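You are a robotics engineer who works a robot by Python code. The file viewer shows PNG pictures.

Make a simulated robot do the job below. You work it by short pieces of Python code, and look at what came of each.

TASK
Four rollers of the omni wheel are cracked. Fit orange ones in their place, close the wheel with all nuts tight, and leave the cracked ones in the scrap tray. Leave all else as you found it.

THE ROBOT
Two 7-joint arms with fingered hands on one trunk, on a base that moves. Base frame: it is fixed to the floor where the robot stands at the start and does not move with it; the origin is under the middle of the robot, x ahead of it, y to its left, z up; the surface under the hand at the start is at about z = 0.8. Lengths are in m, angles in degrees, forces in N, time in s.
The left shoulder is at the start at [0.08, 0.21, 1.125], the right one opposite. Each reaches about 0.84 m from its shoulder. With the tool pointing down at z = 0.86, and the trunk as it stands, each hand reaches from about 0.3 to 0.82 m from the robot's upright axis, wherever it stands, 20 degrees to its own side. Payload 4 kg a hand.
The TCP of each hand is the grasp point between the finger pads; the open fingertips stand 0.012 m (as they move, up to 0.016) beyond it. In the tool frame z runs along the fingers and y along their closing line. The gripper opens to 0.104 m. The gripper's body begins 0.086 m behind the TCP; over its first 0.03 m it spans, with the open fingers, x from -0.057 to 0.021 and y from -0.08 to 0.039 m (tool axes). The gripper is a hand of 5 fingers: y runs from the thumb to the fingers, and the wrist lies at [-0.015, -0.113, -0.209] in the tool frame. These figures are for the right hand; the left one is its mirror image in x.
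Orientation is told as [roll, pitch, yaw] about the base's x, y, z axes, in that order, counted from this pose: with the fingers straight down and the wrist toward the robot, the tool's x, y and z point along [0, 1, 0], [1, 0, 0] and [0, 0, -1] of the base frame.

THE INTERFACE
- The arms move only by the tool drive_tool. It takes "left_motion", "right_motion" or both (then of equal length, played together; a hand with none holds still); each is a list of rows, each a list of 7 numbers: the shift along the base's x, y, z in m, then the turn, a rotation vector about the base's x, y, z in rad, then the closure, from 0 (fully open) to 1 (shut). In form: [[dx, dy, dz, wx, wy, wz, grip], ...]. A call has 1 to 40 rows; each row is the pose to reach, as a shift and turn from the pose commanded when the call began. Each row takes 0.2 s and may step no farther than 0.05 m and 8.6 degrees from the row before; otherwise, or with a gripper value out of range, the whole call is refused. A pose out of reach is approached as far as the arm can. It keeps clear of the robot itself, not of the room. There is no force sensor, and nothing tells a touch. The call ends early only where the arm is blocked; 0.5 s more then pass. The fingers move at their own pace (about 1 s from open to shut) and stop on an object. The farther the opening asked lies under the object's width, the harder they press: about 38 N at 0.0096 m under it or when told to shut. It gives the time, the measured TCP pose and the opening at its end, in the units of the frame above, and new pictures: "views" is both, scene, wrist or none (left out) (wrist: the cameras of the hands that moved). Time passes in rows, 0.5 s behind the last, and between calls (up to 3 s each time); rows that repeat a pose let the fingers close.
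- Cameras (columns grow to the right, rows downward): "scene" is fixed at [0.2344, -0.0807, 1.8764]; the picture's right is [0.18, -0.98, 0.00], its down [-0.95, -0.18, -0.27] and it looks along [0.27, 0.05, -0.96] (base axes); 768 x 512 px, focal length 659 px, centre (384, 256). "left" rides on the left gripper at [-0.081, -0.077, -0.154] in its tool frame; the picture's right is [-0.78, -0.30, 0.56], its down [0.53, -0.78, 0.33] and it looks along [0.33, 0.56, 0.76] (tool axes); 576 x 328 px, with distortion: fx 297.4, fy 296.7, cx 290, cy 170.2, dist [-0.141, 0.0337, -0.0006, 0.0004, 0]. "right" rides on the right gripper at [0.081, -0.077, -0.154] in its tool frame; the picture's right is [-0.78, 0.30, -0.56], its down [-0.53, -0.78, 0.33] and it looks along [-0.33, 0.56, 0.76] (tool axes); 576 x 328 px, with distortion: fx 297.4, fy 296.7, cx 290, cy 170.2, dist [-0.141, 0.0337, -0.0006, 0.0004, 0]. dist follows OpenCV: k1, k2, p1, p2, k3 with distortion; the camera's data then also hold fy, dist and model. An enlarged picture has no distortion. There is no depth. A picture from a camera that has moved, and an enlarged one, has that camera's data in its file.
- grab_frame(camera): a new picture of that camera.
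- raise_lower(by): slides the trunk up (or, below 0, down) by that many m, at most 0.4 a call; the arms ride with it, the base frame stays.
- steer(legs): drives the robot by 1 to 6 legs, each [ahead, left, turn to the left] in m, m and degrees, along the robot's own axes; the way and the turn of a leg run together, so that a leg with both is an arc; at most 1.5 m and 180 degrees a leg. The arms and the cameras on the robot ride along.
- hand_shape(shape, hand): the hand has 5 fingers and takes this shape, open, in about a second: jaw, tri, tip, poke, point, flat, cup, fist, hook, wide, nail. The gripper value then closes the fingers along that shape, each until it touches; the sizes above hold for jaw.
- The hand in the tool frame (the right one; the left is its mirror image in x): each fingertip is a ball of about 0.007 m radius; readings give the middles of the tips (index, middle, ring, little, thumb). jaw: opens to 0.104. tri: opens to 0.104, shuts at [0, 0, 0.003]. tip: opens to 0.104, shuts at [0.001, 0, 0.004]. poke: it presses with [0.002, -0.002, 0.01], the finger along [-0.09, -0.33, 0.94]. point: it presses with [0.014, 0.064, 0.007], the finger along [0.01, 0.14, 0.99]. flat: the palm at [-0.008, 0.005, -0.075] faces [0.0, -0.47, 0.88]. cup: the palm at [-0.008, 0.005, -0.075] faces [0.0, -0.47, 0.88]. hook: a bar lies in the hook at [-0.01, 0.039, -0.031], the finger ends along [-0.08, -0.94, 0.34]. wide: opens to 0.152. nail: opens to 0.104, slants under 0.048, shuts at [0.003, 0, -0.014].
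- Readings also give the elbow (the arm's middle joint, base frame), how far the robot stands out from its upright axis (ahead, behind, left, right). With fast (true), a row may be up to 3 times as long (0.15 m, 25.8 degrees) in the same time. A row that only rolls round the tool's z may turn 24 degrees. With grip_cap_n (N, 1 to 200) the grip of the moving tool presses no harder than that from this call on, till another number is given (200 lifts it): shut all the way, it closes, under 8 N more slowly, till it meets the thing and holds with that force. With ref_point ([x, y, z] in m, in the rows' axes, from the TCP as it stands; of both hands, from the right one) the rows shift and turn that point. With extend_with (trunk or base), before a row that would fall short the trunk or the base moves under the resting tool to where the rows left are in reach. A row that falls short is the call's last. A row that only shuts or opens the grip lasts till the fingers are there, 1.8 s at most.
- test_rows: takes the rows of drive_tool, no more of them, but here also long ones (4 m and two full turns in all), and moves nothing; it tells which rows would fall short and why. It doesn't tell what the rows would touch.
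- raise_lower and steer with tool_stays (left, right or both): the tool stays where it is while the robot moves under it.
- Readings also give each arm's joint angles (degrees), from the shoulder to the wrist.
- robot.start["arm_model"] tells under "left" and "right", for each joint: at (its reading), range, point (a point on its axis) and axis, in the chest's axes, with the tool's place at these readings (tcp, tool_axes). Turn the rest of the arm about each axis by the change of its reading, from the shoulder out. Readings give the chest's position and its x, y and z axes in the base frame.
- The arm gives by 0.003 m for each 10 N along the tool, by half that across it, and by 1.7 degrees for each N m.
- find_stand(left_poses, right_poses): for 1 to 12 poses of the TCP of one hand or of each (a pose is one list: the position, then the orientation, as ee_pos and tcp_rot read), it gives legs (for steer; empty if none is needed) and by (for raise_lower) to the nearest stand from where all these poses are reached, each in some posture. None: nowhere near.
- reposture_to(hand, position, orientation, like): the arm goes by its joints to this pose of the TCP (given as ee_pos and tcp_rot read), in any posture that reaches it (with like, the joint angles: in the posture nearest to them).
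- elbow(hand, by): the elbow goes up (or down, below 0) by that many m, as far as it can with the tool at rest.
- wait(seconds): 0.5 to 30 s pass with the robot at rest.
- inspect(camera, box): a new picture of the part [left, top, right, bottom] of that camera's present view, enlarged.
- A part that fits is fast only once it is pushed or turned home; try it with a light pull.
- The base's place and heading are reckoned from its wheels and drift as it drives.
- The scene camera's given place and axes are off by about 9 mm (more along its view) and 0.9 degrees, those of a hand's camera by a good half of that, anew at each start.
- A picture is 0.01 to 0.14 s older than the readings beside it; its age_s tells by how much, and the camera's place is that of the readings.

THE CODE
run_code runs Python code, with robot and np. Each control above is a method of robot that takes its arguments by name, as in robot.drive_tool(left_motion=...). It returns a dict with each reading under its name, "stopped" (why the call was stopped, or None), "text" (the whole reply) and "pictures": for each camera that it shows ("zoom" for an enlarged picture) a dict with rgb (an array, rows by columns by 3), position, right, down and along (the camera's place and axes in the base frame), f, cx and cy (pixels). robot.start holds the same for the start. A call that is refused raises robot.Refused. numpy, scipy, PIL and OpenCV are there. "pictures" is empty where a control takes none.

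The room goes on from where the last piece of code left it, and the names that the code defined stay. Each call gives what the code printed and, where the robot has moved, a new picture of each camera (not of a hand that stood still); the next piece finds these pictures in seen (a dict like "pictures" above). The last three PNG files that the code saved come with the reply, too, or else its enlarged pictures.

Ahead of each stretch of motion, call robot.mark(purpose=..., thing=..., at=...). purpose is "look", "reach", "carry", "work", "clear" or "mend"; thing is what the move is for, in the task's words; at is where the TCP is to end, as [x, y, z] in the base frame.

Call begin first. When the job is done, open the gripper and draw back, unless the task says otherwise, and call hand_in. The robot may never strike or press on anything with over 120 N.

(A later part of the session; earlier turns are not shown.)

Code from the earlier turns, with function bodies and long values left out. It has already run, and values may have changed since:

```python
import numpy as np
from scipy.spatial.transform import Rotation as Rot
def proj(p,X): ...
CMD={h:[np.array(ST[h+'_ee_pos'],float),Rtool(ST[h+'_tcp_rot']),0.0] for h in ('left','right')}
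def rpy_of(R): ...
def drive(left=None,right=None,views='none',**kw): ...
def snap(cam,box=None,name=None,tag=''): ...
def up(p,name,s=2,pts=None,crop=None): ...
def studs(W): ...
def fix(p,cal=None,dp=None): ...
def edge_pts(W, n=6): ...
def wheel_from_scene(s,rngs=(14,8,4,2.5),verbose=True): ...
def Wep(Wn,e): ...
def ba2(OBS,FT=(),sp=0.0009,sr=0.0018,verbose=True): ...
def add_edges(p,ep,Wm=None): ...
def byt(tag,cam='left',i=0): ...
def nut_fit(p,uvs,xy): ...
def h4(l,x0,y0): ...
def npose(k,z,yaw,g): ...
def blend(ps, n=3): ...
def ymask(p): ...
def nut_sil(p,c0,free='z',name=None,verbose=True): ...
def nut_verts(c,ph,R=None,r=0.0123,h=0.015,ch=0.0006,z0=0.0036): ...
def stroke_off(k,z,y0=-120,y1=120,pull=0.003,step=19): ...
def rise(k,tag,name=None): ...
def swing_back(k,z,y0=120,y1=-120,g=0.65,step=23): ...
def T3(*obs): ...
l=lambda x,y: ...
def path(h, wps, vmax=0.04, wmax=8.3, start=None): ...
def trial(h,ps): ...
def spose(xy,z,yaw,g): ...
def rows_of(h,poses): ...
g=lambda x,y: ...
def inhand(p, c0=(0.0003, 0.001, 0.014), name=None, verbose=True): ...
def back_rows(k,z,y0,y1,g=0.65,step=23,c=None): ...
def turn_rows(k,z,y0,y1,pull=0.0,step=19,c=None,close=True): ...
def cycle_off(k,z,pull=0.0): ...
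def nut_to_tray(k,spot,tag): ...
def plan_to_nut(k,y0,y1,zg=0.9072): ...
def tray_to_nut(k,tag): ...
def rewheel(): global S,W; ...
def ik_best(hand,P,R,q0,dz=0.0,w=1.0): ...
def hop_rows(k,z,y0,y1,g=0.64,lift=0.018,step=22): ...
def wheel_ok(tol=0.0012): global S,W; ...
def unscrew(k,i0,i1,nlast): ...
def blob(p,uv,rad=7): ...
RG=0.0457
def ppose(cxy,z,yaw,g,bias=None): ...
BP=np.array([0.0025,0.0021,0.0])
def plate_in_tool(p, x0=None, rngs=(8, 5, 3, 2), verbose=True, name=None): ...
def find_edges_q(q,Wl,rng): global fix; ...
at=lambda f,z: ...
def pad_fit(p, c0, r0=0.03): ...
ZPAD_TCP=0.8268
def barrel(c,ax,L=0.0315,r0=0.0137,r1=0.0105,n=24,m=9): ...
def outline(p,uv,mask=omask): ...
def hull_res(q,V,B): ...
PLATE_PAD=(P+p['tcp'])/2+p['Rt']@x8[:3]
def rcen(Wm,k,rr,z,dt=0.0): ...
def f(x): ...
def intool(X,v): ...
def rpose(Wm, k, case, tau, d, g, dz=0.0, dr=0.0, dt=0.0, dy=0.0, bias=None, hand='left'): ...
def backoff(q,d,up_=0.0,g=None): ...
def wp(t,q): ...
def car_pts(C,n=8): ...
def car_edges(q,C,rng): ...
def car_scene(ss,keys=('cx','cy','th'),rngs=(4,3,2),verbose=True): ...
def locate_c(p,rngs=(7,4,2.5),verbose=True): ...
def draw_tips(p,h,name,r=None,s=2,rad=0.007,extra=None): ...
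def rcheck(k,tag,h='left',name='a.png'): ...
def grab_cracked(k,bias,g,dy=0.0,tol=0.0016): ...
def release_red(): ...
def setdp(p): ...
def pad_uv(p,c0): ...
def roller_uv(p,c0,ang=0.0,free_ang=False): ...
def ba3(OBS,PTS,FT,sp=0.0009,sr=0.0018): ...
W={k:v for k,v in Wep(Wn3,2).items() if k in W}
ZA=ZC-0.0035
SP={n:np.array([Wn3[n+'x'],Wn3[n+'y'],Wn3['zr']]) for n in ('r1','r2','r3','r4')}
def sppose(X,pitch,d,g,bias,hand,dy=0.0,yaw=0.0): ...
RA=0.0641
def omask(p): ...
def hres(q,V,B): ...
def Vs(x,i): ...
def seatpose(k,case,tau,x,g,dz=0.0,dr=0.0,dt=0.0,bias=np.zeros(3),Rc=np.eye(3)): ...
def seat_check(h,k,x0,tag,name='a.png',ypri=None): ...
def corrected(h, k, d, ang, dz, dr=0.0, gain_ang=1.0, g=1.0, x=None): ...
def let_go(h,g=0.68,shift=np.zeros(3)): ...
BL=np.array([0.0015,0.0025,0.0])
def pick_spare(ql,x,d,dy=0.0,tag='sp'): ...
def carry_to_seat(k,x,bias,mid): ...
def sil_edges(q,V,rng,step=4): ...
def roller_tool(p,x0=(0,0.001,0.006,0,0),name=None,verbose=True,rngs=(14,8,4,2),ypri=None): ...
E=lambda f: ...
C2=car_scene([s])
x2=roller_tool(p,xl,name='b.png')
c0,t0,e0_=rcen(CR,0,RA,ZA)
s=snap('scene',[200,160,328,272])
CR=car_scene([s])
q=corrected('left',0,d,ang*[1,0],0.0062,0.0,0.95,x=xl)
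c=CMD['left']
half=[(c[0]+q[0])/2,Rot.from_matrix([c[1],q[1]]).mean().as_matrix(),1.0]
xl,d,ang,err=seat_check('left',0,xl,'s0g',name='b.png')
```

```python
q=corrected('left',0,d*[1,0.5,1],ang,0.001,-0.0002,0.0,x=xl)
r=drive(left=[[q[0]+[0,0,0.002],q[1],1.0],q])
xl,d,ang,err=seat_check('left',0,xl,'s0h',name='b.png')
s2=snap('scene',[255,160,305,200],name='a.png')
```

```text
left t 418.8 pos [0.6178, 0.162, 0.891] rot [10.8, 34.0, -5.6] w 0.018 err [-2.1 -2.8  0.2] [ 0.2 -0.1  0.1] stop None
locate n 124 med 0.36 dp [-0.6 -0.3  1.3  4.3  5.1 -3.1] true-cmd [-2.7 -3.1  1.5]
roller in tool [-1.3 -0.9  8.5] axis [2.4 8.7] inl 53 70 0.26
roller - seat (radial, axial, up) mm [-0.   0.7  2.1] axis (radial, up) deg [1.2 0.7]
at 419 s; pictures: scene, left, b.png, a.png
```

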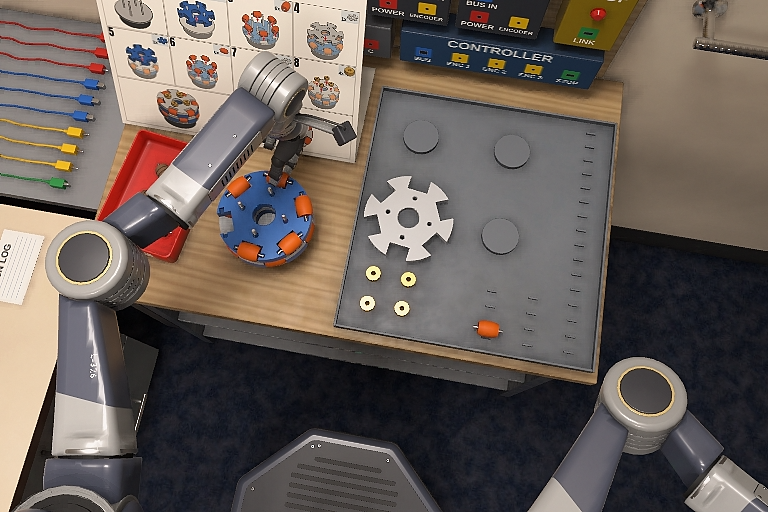

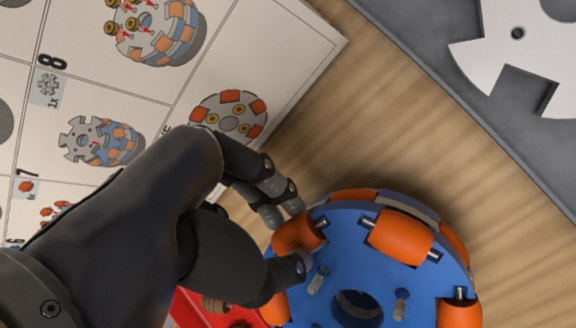

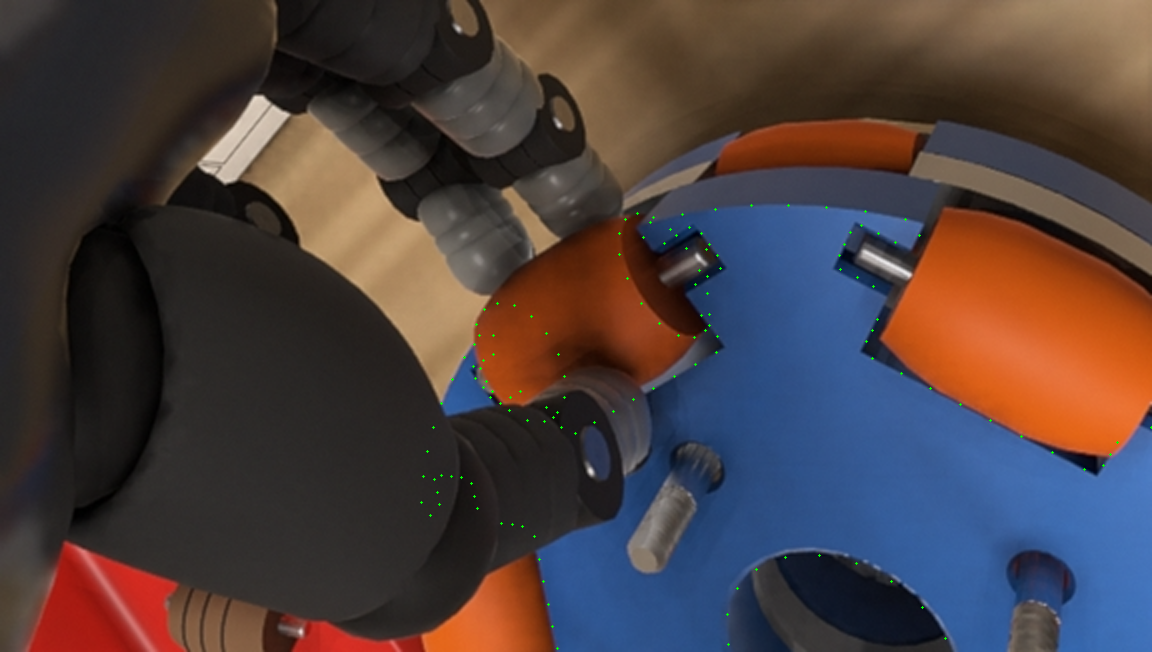

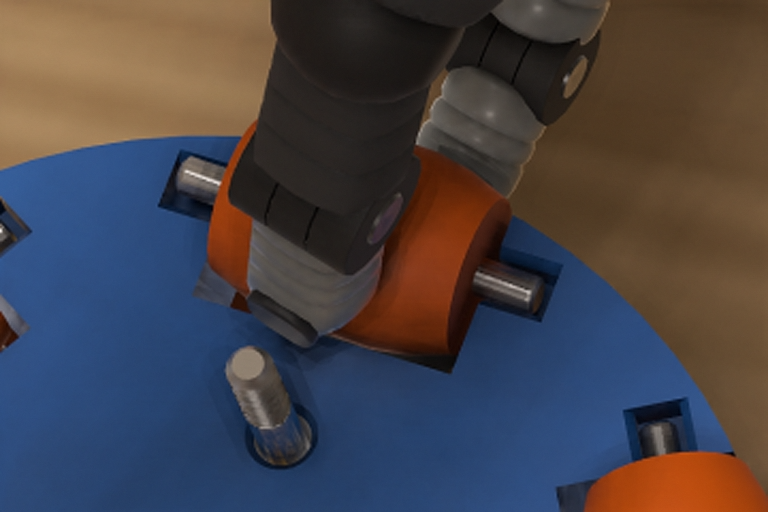

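```python
r=let_go('left',g=0.755)
s=snap('scene',[200,160,328,272],name='a.png'); CR=car_scene([s])
p=snap('left',[205,160,385,310],name='b.png')
```

```text
left t 420.7 pos [0.6334, 0.1557, 0.9167] rot [10.7, 34.1, -5.6] w 0.0259 err [-2.4 -2.   1.5] [0.1 0.  0.1] stop None
carrier {'cx': 0.5483, 'cy': 0.1708, 'th': -7.5412} 234 0.25
at 421 s; pictures: scene, left, a.png, b.png
```

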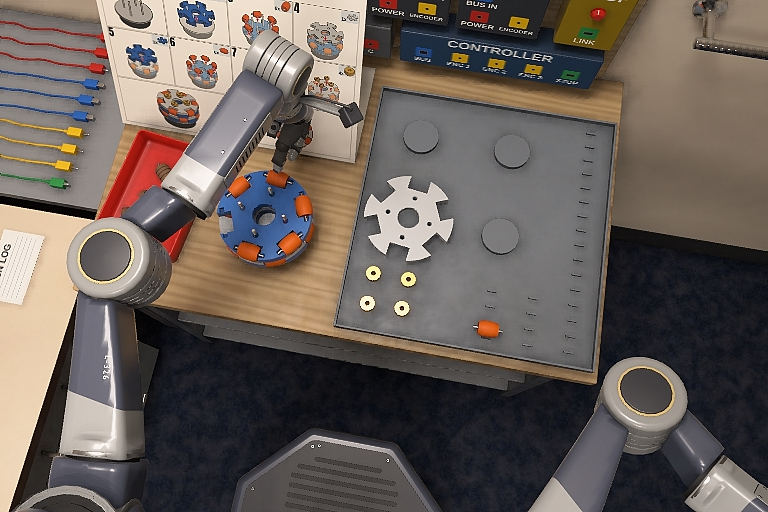

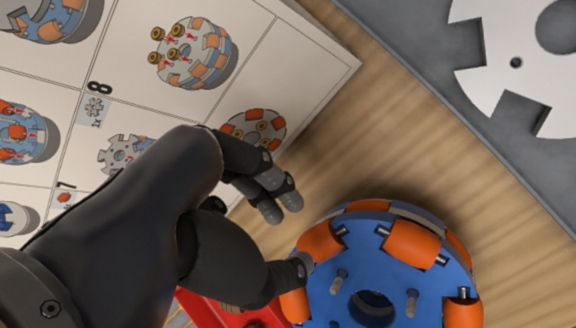

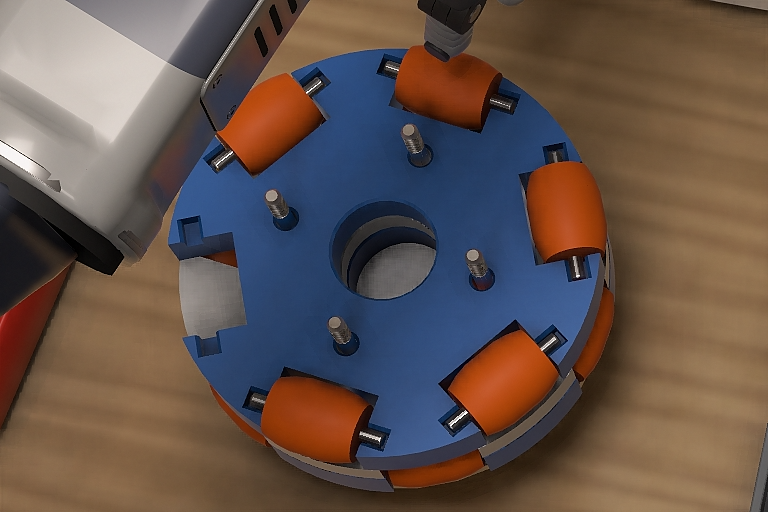

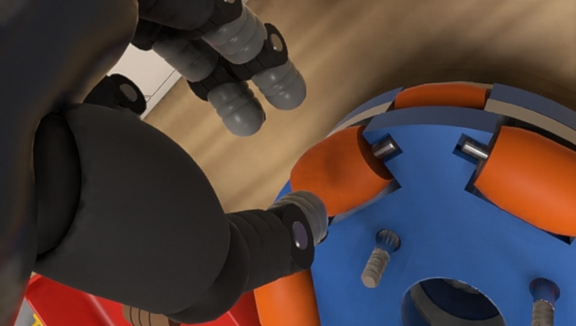

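```python
dd=0.003
ql=sppose(SP['r3'],8,dd,0.69,BL,'left'); hov=backoff(ql,0.03); c=CMD['left']; e0=rpy_of(c[1]); e1=rpy_of(hov[1]); E=lambda f:e0+(e1-e0)*f
ps=path('left',[(0.15,c[0]+[-0.008,-0.035,0.022],E(0.1),0.72),(0.55,np.array([0.53,-0.06,0.94]),E(0.6),0.69),(0.87,hov[0]+[0.004,0.012,0.03],E(0.97),0.69),wp(1,hov)],vmax=0.045,wmax=8)
if trial('left',ps+[ql]):
    robot.mark(purpose='reach',thing='orange roller in the parts tray',at=[float(v) for v in ql[0]])
    r=drive(left=ps); print(r['left_joint angles'])
    p=snap('left',[231,165,361,285],tag='sp3'); setdp(p)
    x=roller_tool(p,(0,0.001,0.003+dd+0.03,0,0),name='a.png')
```

```text
16 every row is in reach
left t 424.1 pos [0.4471, -0.2077, 0.854] rot [0.3, 8.0, 0.0] w 0.0323 err [-2.8 -0.9  0.2] [ 0.3 -0.  -0. ] stop None
[-23.9, 89.1, -98.6, 62.4, 63.9, -81.1, 90.4]
roller in tool [-0.1  1.6 34.9] axis [-0.1 -0. ] inl 58 78 0.26
at 424 s; pictures: scene, left, a.png
```

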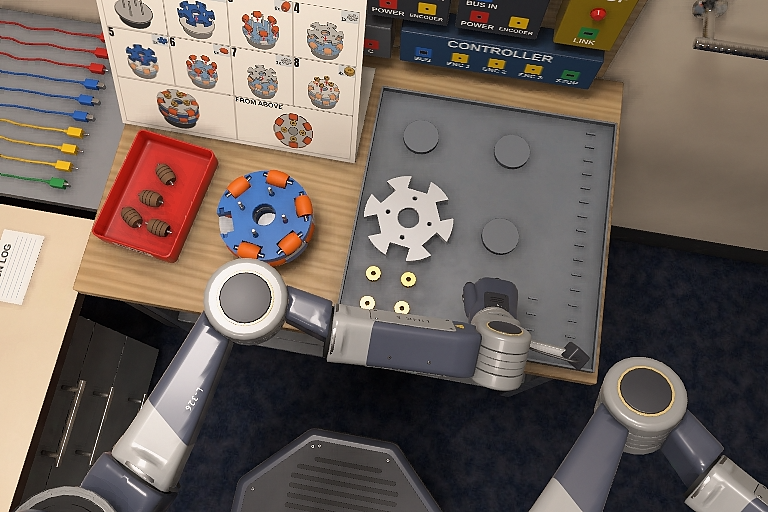

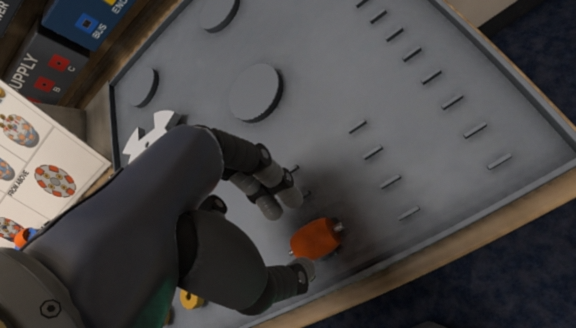

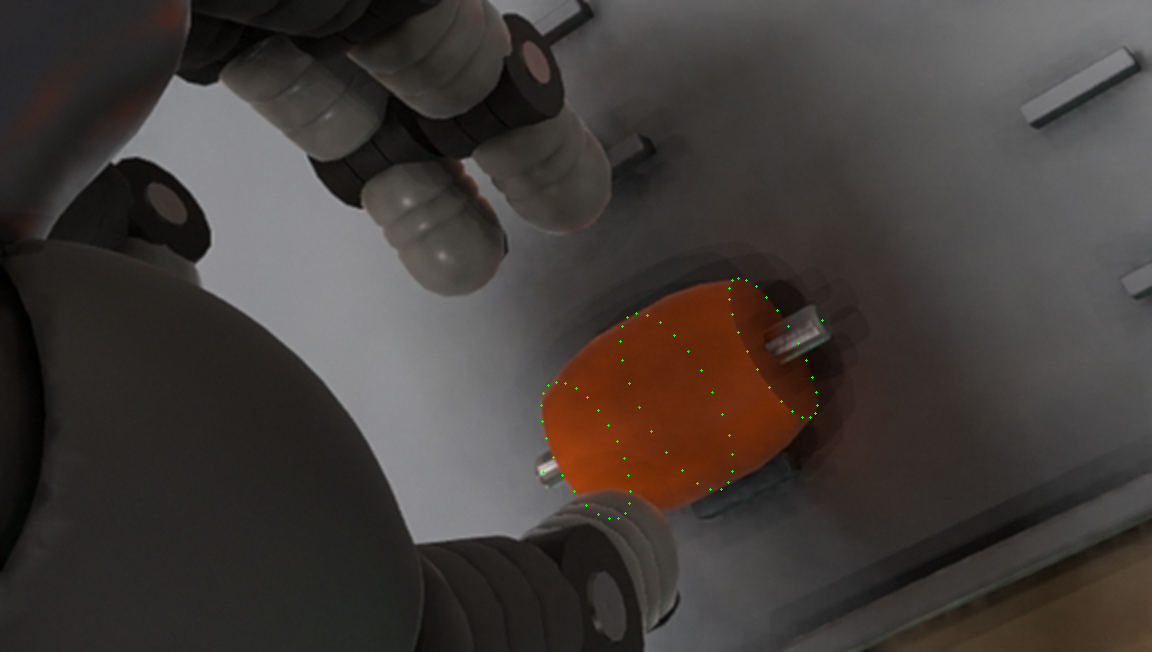

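```python
x_=x.copy(); x_[0]-=0.0008; x_[2]+=0.0004
x=pick_spare(ql,x_,dd,-0.0005,tag='sp3')
p=snap('left',[231,175,341,275],tag='sp3c'); xl=roller_tool(p,(0.0005,-0.001,0.003+dd,0,0),name='a.png')
```

```text
left t 425.6 pos [0.447, -0.2104, 0.8238] rot [0.3, 8.0, -0.1] w 0.0323 err [-0.4 -2.3 -0.8] [ 0.3 -0.  -0.1] stop None
roller in tool [ 2.3 -1.   6. ] axis [-0.2  1.1] inl 61 86 0.18
off
roller in tool [ 2.3 -1.   5.9] axis [-0.1  1.1] inl 57 84 0.2
at 426 s; pictures: scene, left, a.png
```

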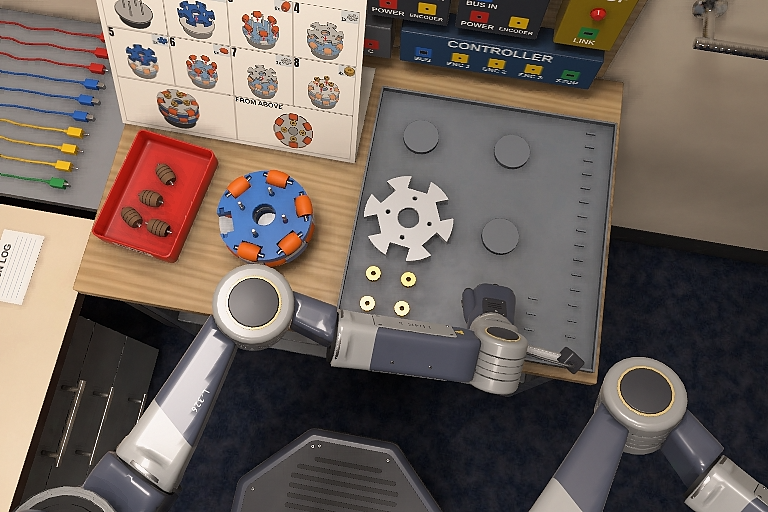

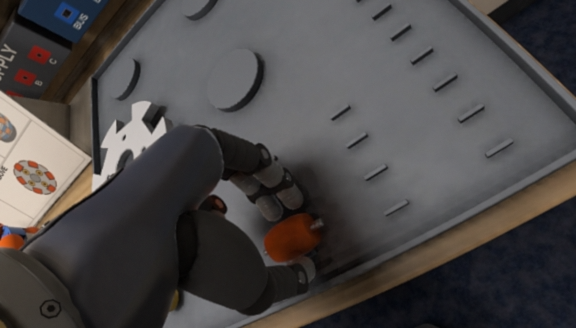

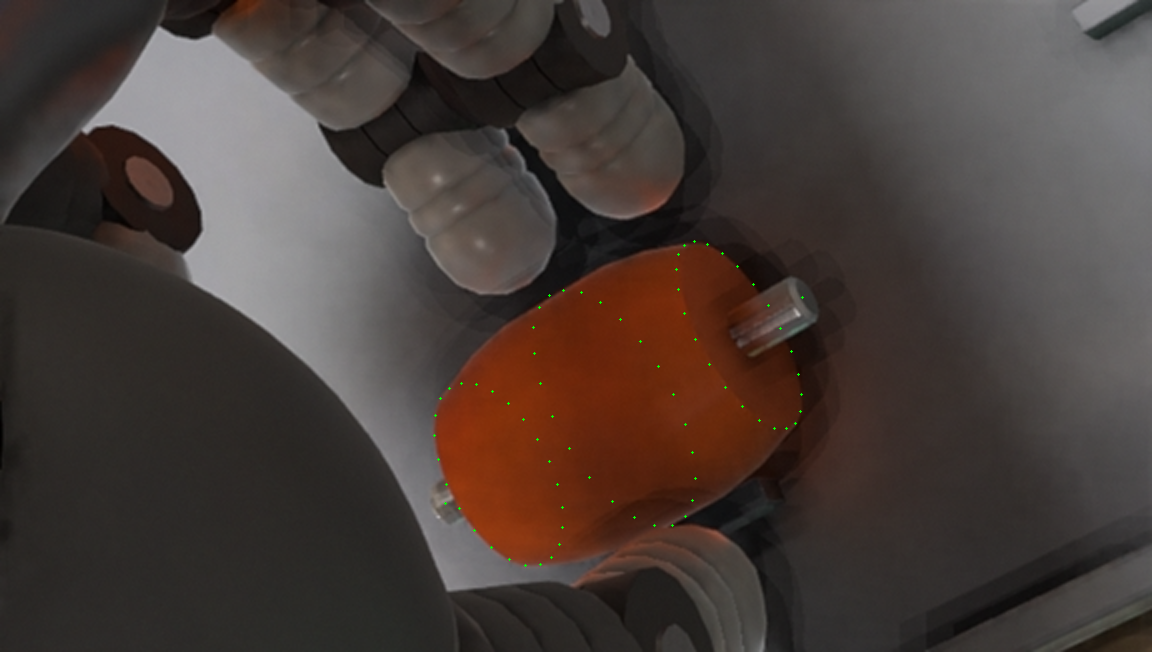

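```python
c=CMD['left']; P=c[0]+[0,0.0011,0]
r=drive(left=[[P,c[1],c[2]],[P,c[1],1.0]],grip_cap_n=8); print(r['left_fingertips'])
p=snap('left',[231,175,341,275],tag='sp3d'); xl=roller_tool(p,(0.001,-0.001,0.003+dd,0,0),name='a.png')
hv=seatpose(2,'B',30,xl,1.0,dz=0.022,dr=0.001,bias=np.array([0.002,0.003,-0.0005])); print(hv[0],rpy_of(hv[1]))
```

```text
left t 427.1 pos [0.4465, -0.2089, 0.8262] rot [0.2, 8.0, -0.1] w 0.0201 err [-0.9 -1.9  1.6] [ 0.2 -0.  -0.1] stop None
[[-0.0086, 0.0163, 0.0039], [0.0096, 0.0174, 0.0043], [0.0244, -0.0081, -0.0597], [0.0364, -0.008, -0.0658], [-0.0004, -0.0177, 0.0029]]
roller in tool [ 0.9 -0.4  6.3] axis [-1.3 -0.3] inl 59 73 0.18
[0.52348047 0.23621826 0.91064487] [  0.47063856 -29.99480982 -69.00029319]
at 427 s; pictures: scene, left, a.png
```

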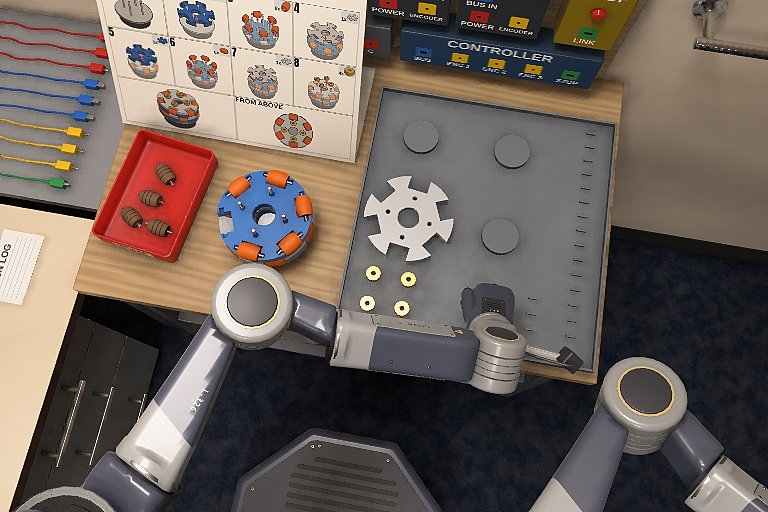

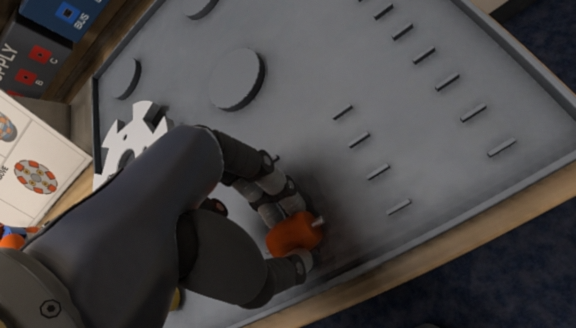

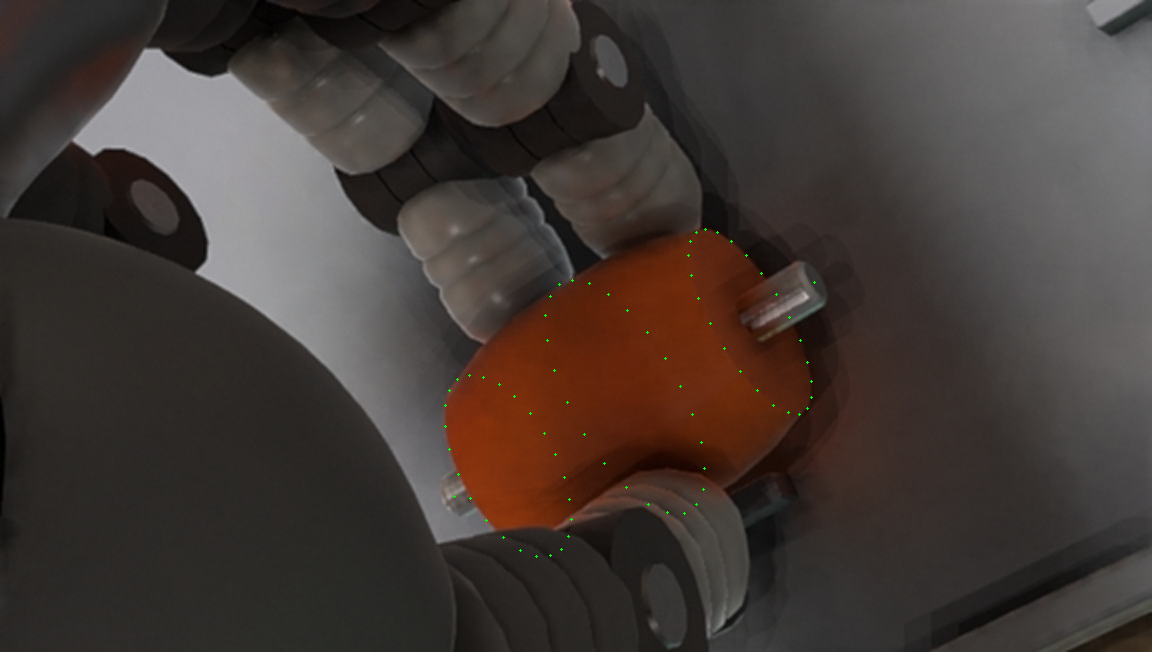

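```python
xl[3:]*=0.5
res=carry_to_seat(2,xl,np.array([0.002,0.0025,-0.0005]),np.array([0.485,0.05,0.965]))
if res: xl,d,ang,err=res
```

```text
22 every row is in reach
left t 431.7 pos [0.5218, 0.2332, 0.9117] rot [0.0, -29.9, -68.0] w 0.0208 err [-1.7 -2.5  1.1] [0.  0.2 0.2] stop None
[68.3, 65.6, -76.6, 77.4, 125.2, -68.6, -72.6]
locate n 129 med 0.26 dp [-0.9 -0.   0.8 -0.5 -3.8  0.9] true-cmd [-2.6 -2.5  1.8]
roller in tool [ 1.3 -0.7  6.2] axis [-2.  -0.7] inl 55 85 0.34
roller - seat (radial, axial, up) mm [ 1.5  0.2 23.2] axis (radial, up) deg [-1.7  0.2]
at 432 s; pictures: scene, left, a.png
```

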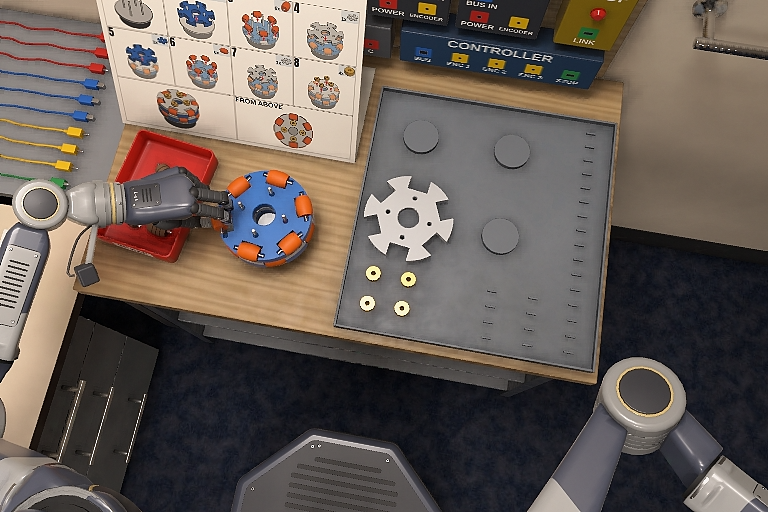

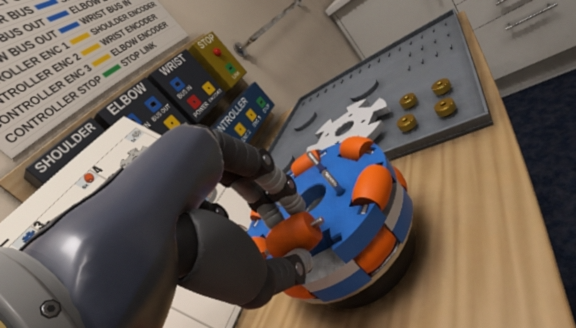

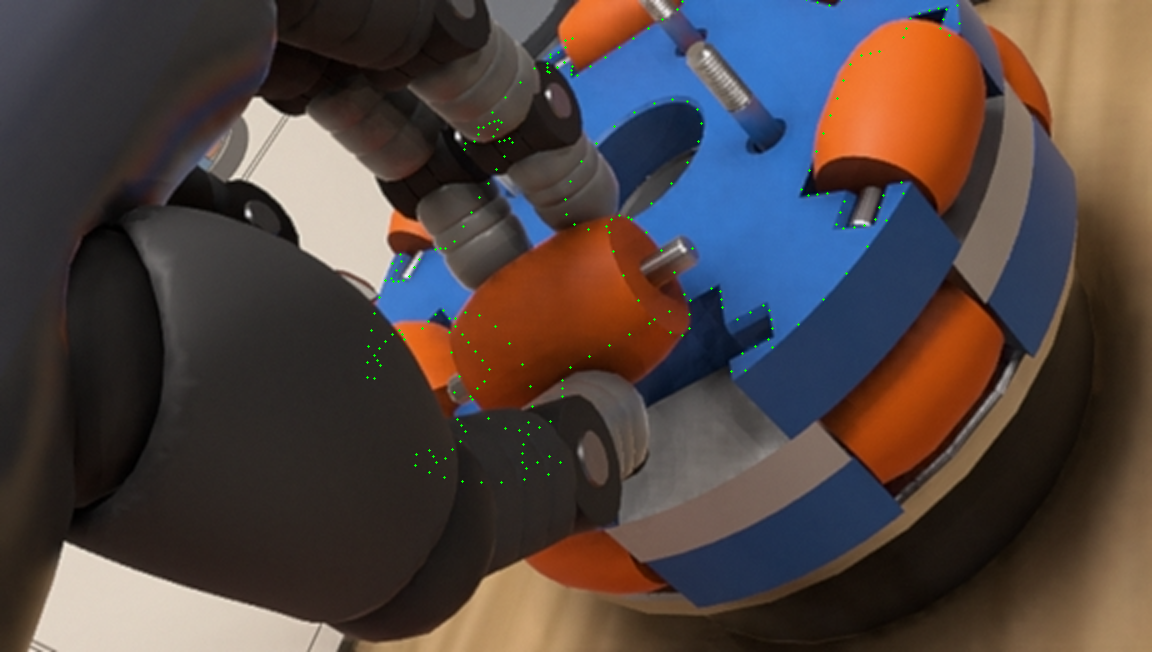

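```python
q=corrected('left',2,d+[0,0.0002,0],ang,0.0152,0.0005,0.7,x=xl)
r=drive(left=[[q[0]+[0,0,0.002],q[1],1.0],q])
xl,d,ang,err=seat_check('left',2,xl,'s2b')
if abs(d[1]+0.0002)<0.0012 and abs(d[0])<0.003:
    q=corrected('left',2,d+[0,0.0002,0],ang,0.008,0.0003,0.0,x=xl)
    r=drive(left=[[q[0]+[0,0,0.0062],q[1],1.0],[q[0]+[0,0,0.0045],q[1],1.0],[q[0]+[0,0,0.002],q[1],1.0],q])
    xl,d,ang,err=seat_check('left',2,xl,'s2c',name='b.png')
```

```text
left t 433.1 pos [0.5226, 0.2333, 0.903] rot [0.3, -29.8, -69.4] w 0.0208 err [-1.7 -1.7  0.4] [0.1 0.2 0.1] stop None
locate n 132 med 0.31 dp [ 0.1 -1.  -0.  -2.1 -2.6 -0.5] true-cmd [-1.6 -2.7  0.4]
roller in tool [ 1.2 -0.7  6.2] axis [-2.  -0.5] inl 61 90 0.32
roller - seat (radial, axial, up) mm [ 0.  -1.  13.7] axis (radial, up) deg [-0.2  0.2]
left t 434.2 pos [0.5212, 0.2334, 0.8973] rot [0.3, -29.8, -69.4] w 0.0208 err [-2.2 -1.5  0.4] [0.1 0.2 0.1] stop None
locate n 126 med 0.23 dp [ 0.5 -1.5  0.2 -2.7 -2.8 -0.6] true-cmd [-1.7 -3.   0.6]
roller in tool [ 1.2 -0.7  6.2] axis [-1.9 -0.4] inl 55 86 0.29
roller - seat (radial, axial, up) mm [0.  0.  8.3] axis (radial, up) deg [-0.1  0.2]
at 434 s; pictures: scene, left, a.png, b.png
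```

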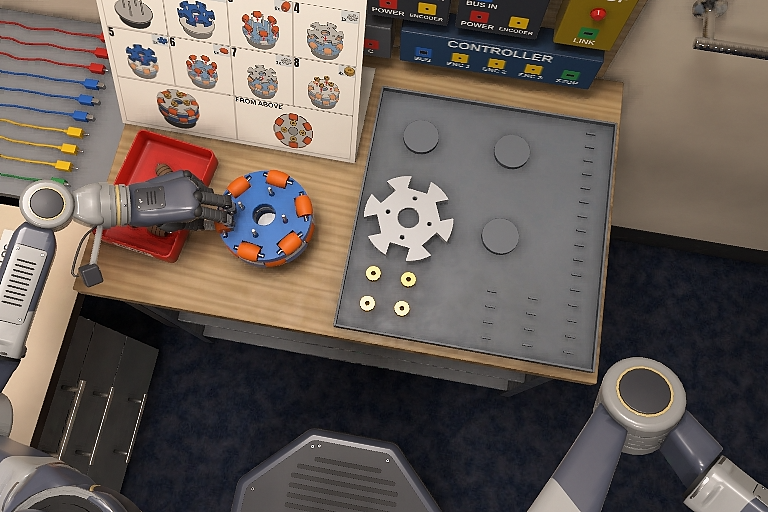

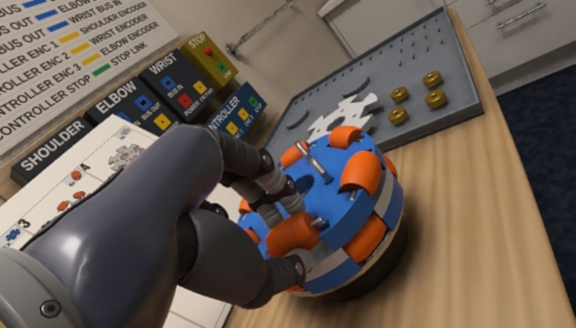

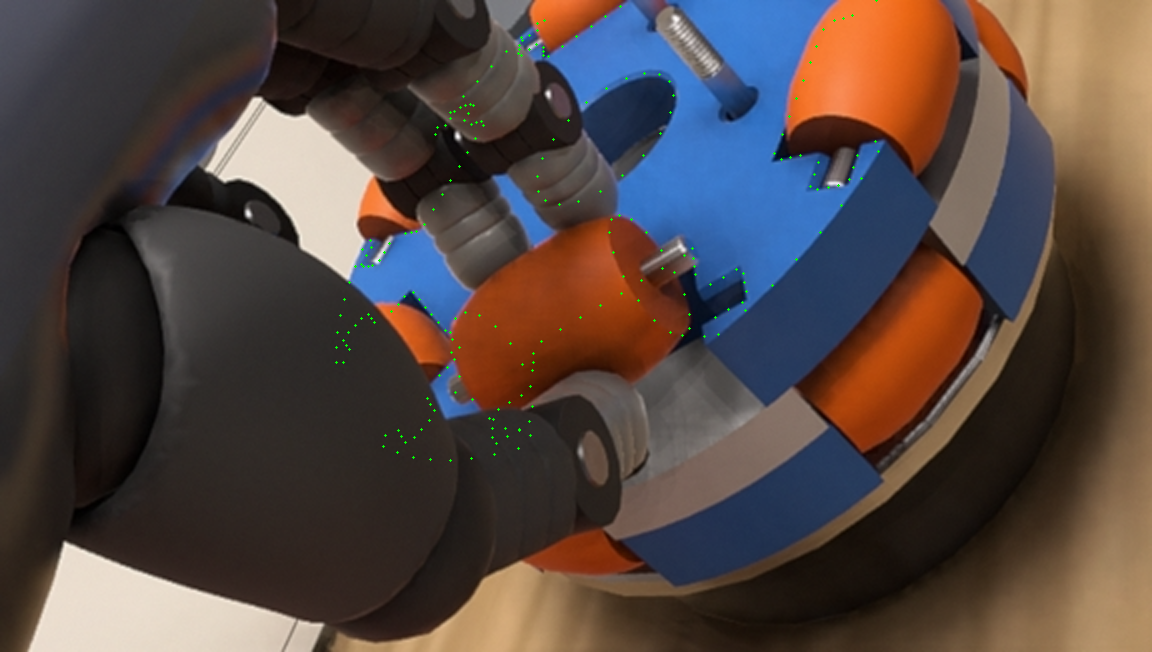

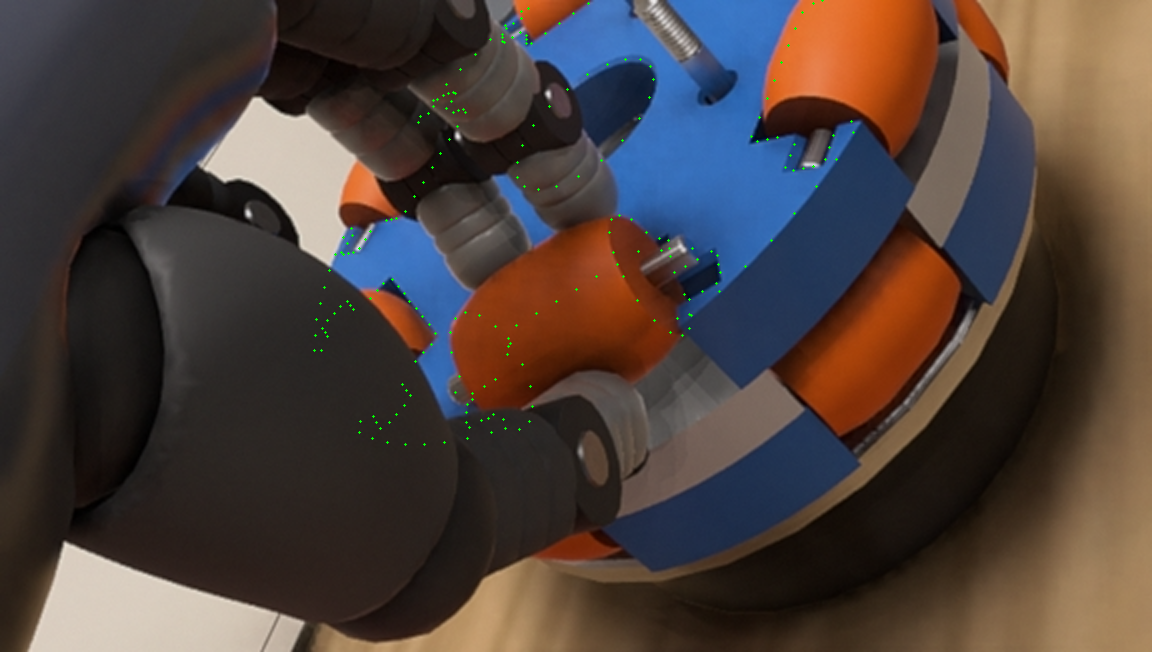

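```python
q=corrected('left',2,d,ang,0.0008,0.0,0.0,x=xl)
r=drive(left=[[q[0]+[0,0,0.0045],q[1],1.0],[q[0]+[0,0,0.0015],q[1],1.0],q])
xl,d,ang,err=seat_check('left',2,xl,'s2d',name='b.png')
if abs(d[:2]).max()<0.0013 and d[2]<0.0025 and abs(ang).max()<3:
    r=let_go('left',g=0.71)
    s=snap('scene',[200,160,328,272],name='a.png'); CR=car_scene([s])
    p=snap('left',[205,140,405,310],name='c.png')
```

```text
left t 435.1 pos [0.5218, 0.232, 0.8903] rot [0.3, -29.8, -69.5] w 0.0208 err [-1.7 -2.9  0.9] [ 0.1  0.2 -0. ] stop None
locate n 125 med 0.25 dp [-0.3 -0.1  0.2 -1.9 -3.1  1. ] true-cmd [-1.9 -3.   1.1]
roller in tool [ 1.1 -0.8  5.9] axis [-1.1  0.8] inl 52 79 0.31
roller - seat (radial, axial, up) mm [0.3 0.3 1.4] axis (radial, up) deg [1.2 0.9]
left t 437.0 pos [0.517, 0.2475, 0.9157] rot [0.3, -29.8, -69.4] w 0.0291 err [-1.  -1.3  0.3] [0.1 0.2 0.1] stop None
carrier {'cx': 0.5483, 'cy': 0.1708, 'th': -7.5515} 231 0.23
at 437 s; pictures: scene, left, b.png, a.png, c.png
```

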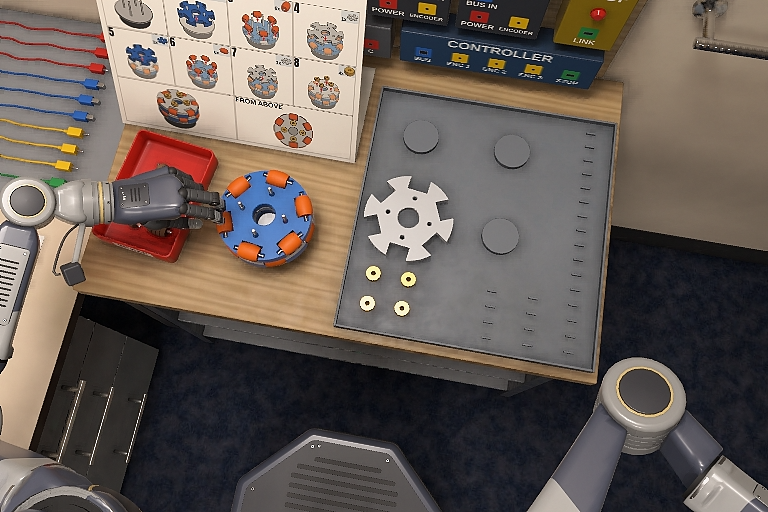

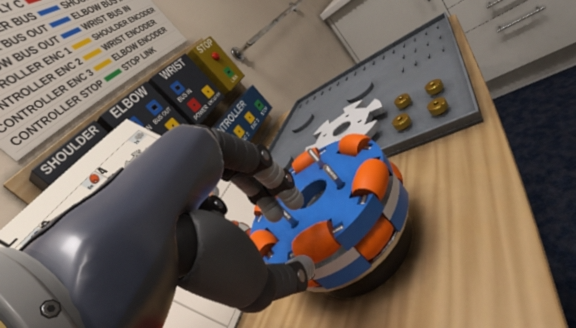

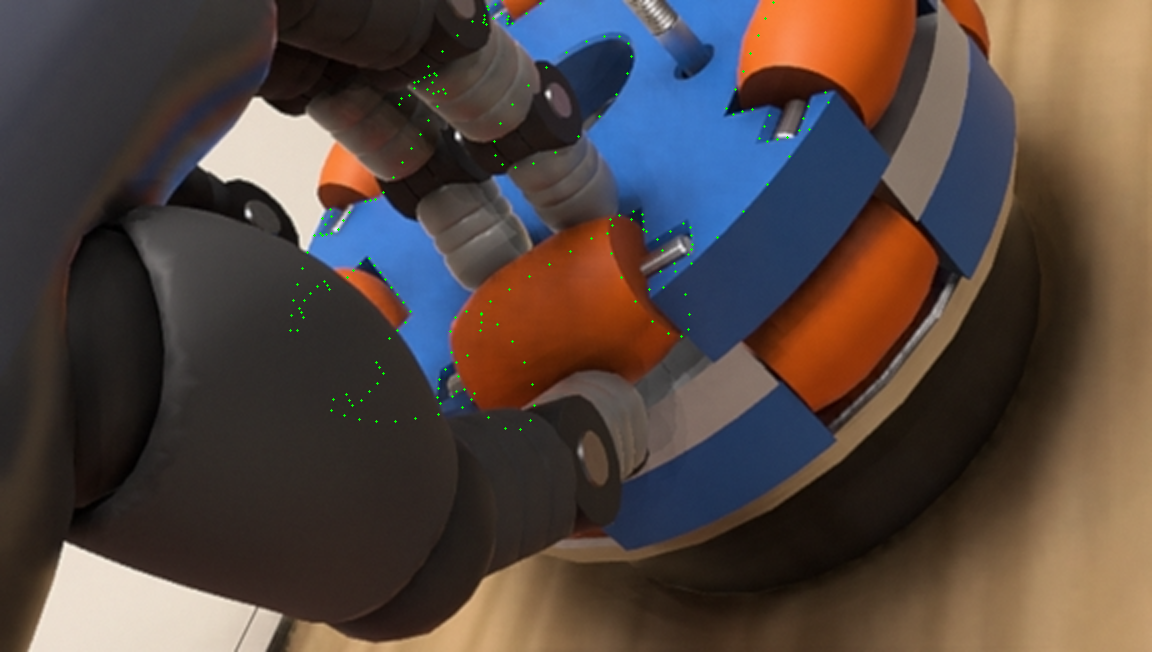

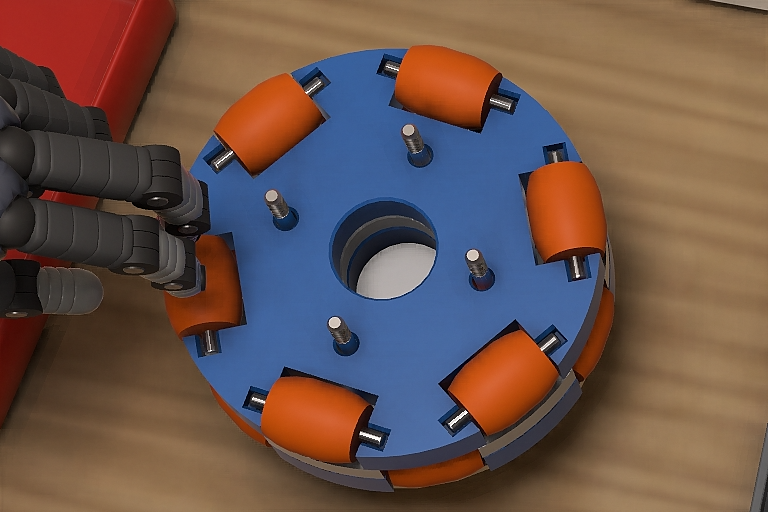

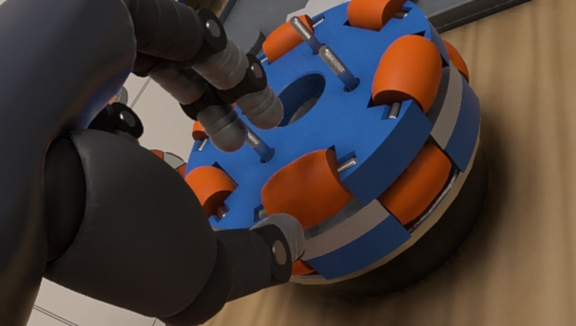

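```python
W_old=dict(W)
W={**W_old,'cx':PLATE_PAD[0],'cy':PLATE_PAD[1],'z':PLATE_PAD[2],'th':np.radians(-7.1),'ths':np.radians(-7.1)}
s=snap('scene',[345,165,475,270],tag='pad'); WP=wheel_from_scene(s,(6,4,2.5)); up(s,'a.png',1,proj(fix(s),edge_pts(WP)[0]))
W={**W_old,'cx':CR['cx'],'cy':CR['cy'],'th':CR['th'],'ths':CR['th']}; S=studs(W)
s=snap('scene',[235,175,301,245],tag='st'); up(s,'b.png',2,proj(fix(s),S))
print(WP,S)
```

```text
wheel n 144 med 0.12 0.6046 -0.0525 -7.46
{'z': np.float64(0.8272847703687068), 'Rp': np.float64(0.07454701125307626), 'hw': np.float64(0.017130469759543944), 'ri': np.float64(0.05013141938330016), 'rs': np.float64(0.03597091647688513), 'zs': np.float64(0.9101665952221604), 'cx': np.float64(0.6045750875999244), 'cy': np.float64(-0.05247217597293602), 'th': np.float64(-0.13028663765942686), 'ths': np.float64(-0.13028663765942683)} [[0.5839363  0.16610111 0.9101666 ]
 [0.55300458 0.20648727 0.9101666 ]
 [0.51261841 0.17555556 0.9101666 ]
 [0.54355013 0.13516939 0.9101666 ]]
at 437 s; pictures: a.png, b.png
```

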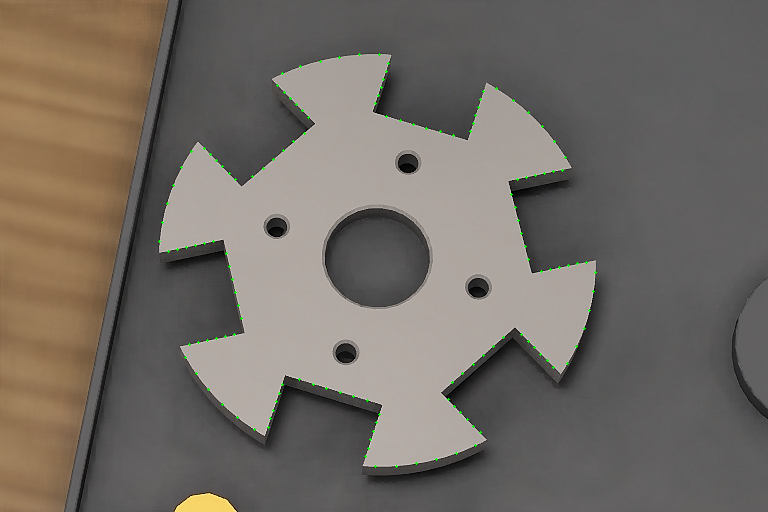

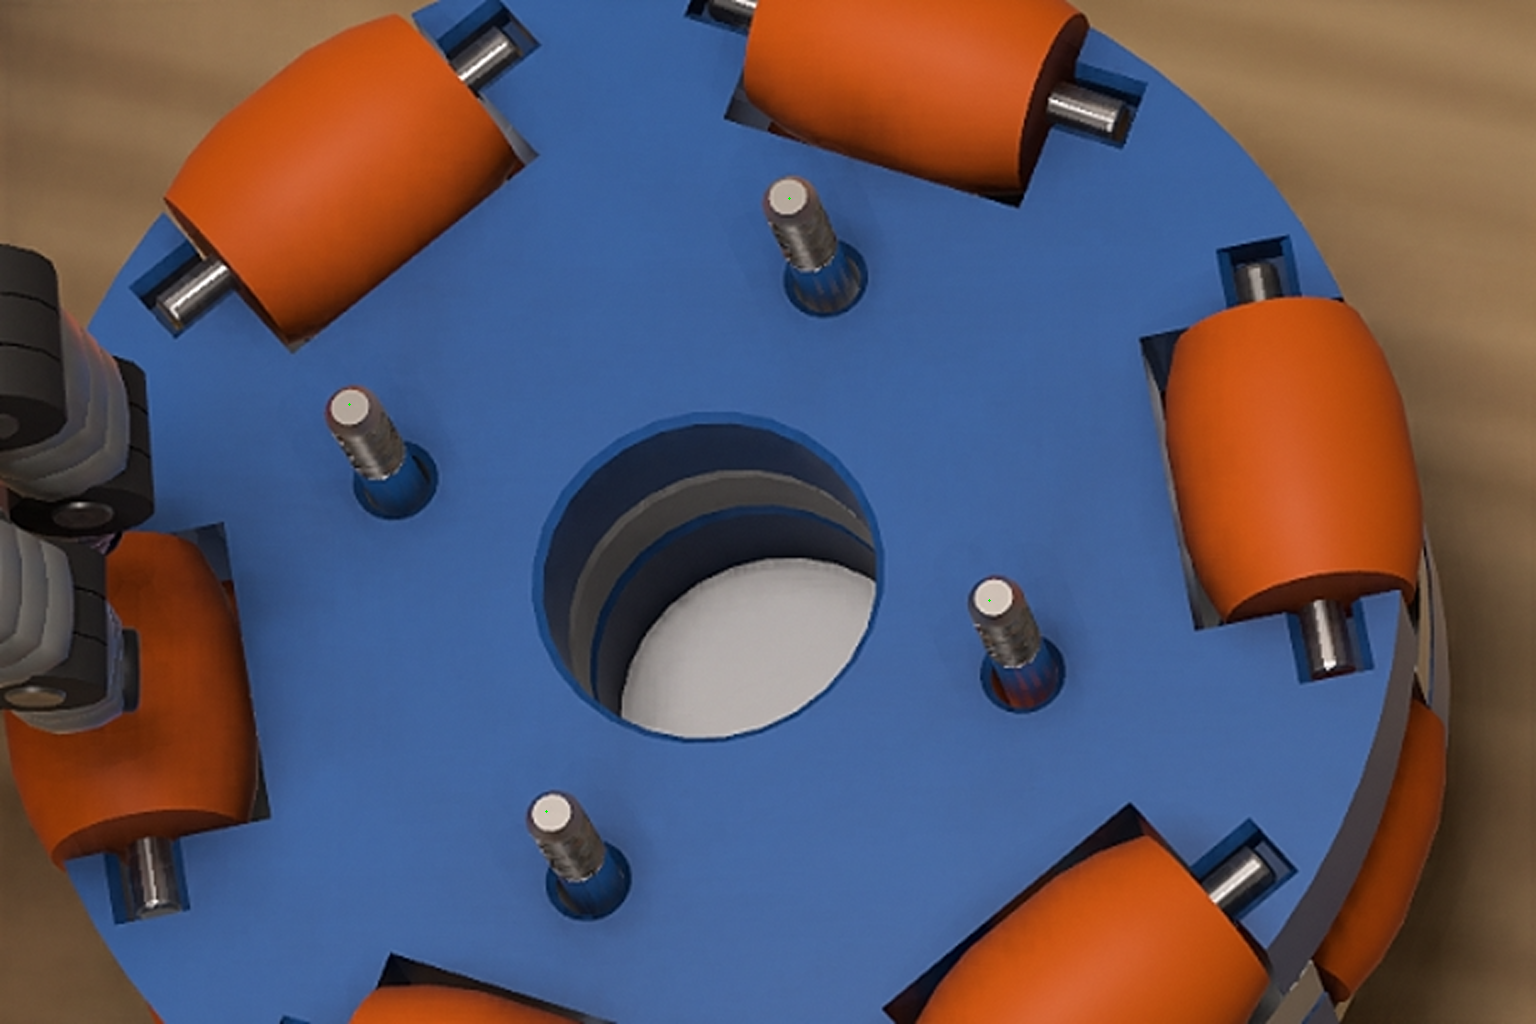

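```python
YP=np.degrees(WP['th'])-30; cP=(WP['cx'],WP['cy'])
qg=ppose(cP,ZPAD_TCP,YP,0.33,BP); hov=ppose(cP,ZPAD_TCP+0.022,YP,0.33,BP); c=CMD['left']; e0=rpy_of(c[1]); e1=rpy_of(hov[1]); E=lambda f:e0+(e1-e0)*f
ps=path('left',[(0.14,c[0]+[0.003,-0.005,0.035],E(0.1),0.68),(0.42,np.array([0.57,0.13,0.972]),E(0.55),0.5),(0.72,np.array([0.63,-0.04,0.93]),E(0.92),0.35),(0.9,hov[0]+[0,0.003,0.022],E(1),0.33),wp(1,hov)],vmax=0.045,wmax=8)
if trial('left',ps+[qg]):
    robot.mark(purpose='reach',thing='cover of the wheel',at=[float(v) for v in qg[0]])
    r=drive(left=ps); print(r['left_joint angles'],r['left_fingertips'])
    p=snap('left',[200,130,500,328],tag='pl0'); xp=plate_in_tool(p,[0,-RG,0.022,0,0,0],name='a.png')
```

```text
18 every row is in reach
left t 441.4 pos [0.6414, -0.0817, 0.8504] rot [-0.2, -0.1, -37.5] w 0.07 err [-1.9 -3.5  1.6] [-0.2  0.  -0. ] stop None
[1.3, 90.3, -105.6, 51.2, 90.0, -41.7, 16.7] [[-0.0085, 0.0415, 0.0038], [0.0081, 0.0416, 0.0044], [0.0262, -0.0071, -0.0543], [0.036, -0.008, -0.0623], [0.0, -0.0424, 0.0036]]
plate in tool [  0.4 -47.3  21.9] rot [ 0.2   0.18 -0.06] n 38 med 0.04
at 441 s; pictures: scene, left, a.png
```

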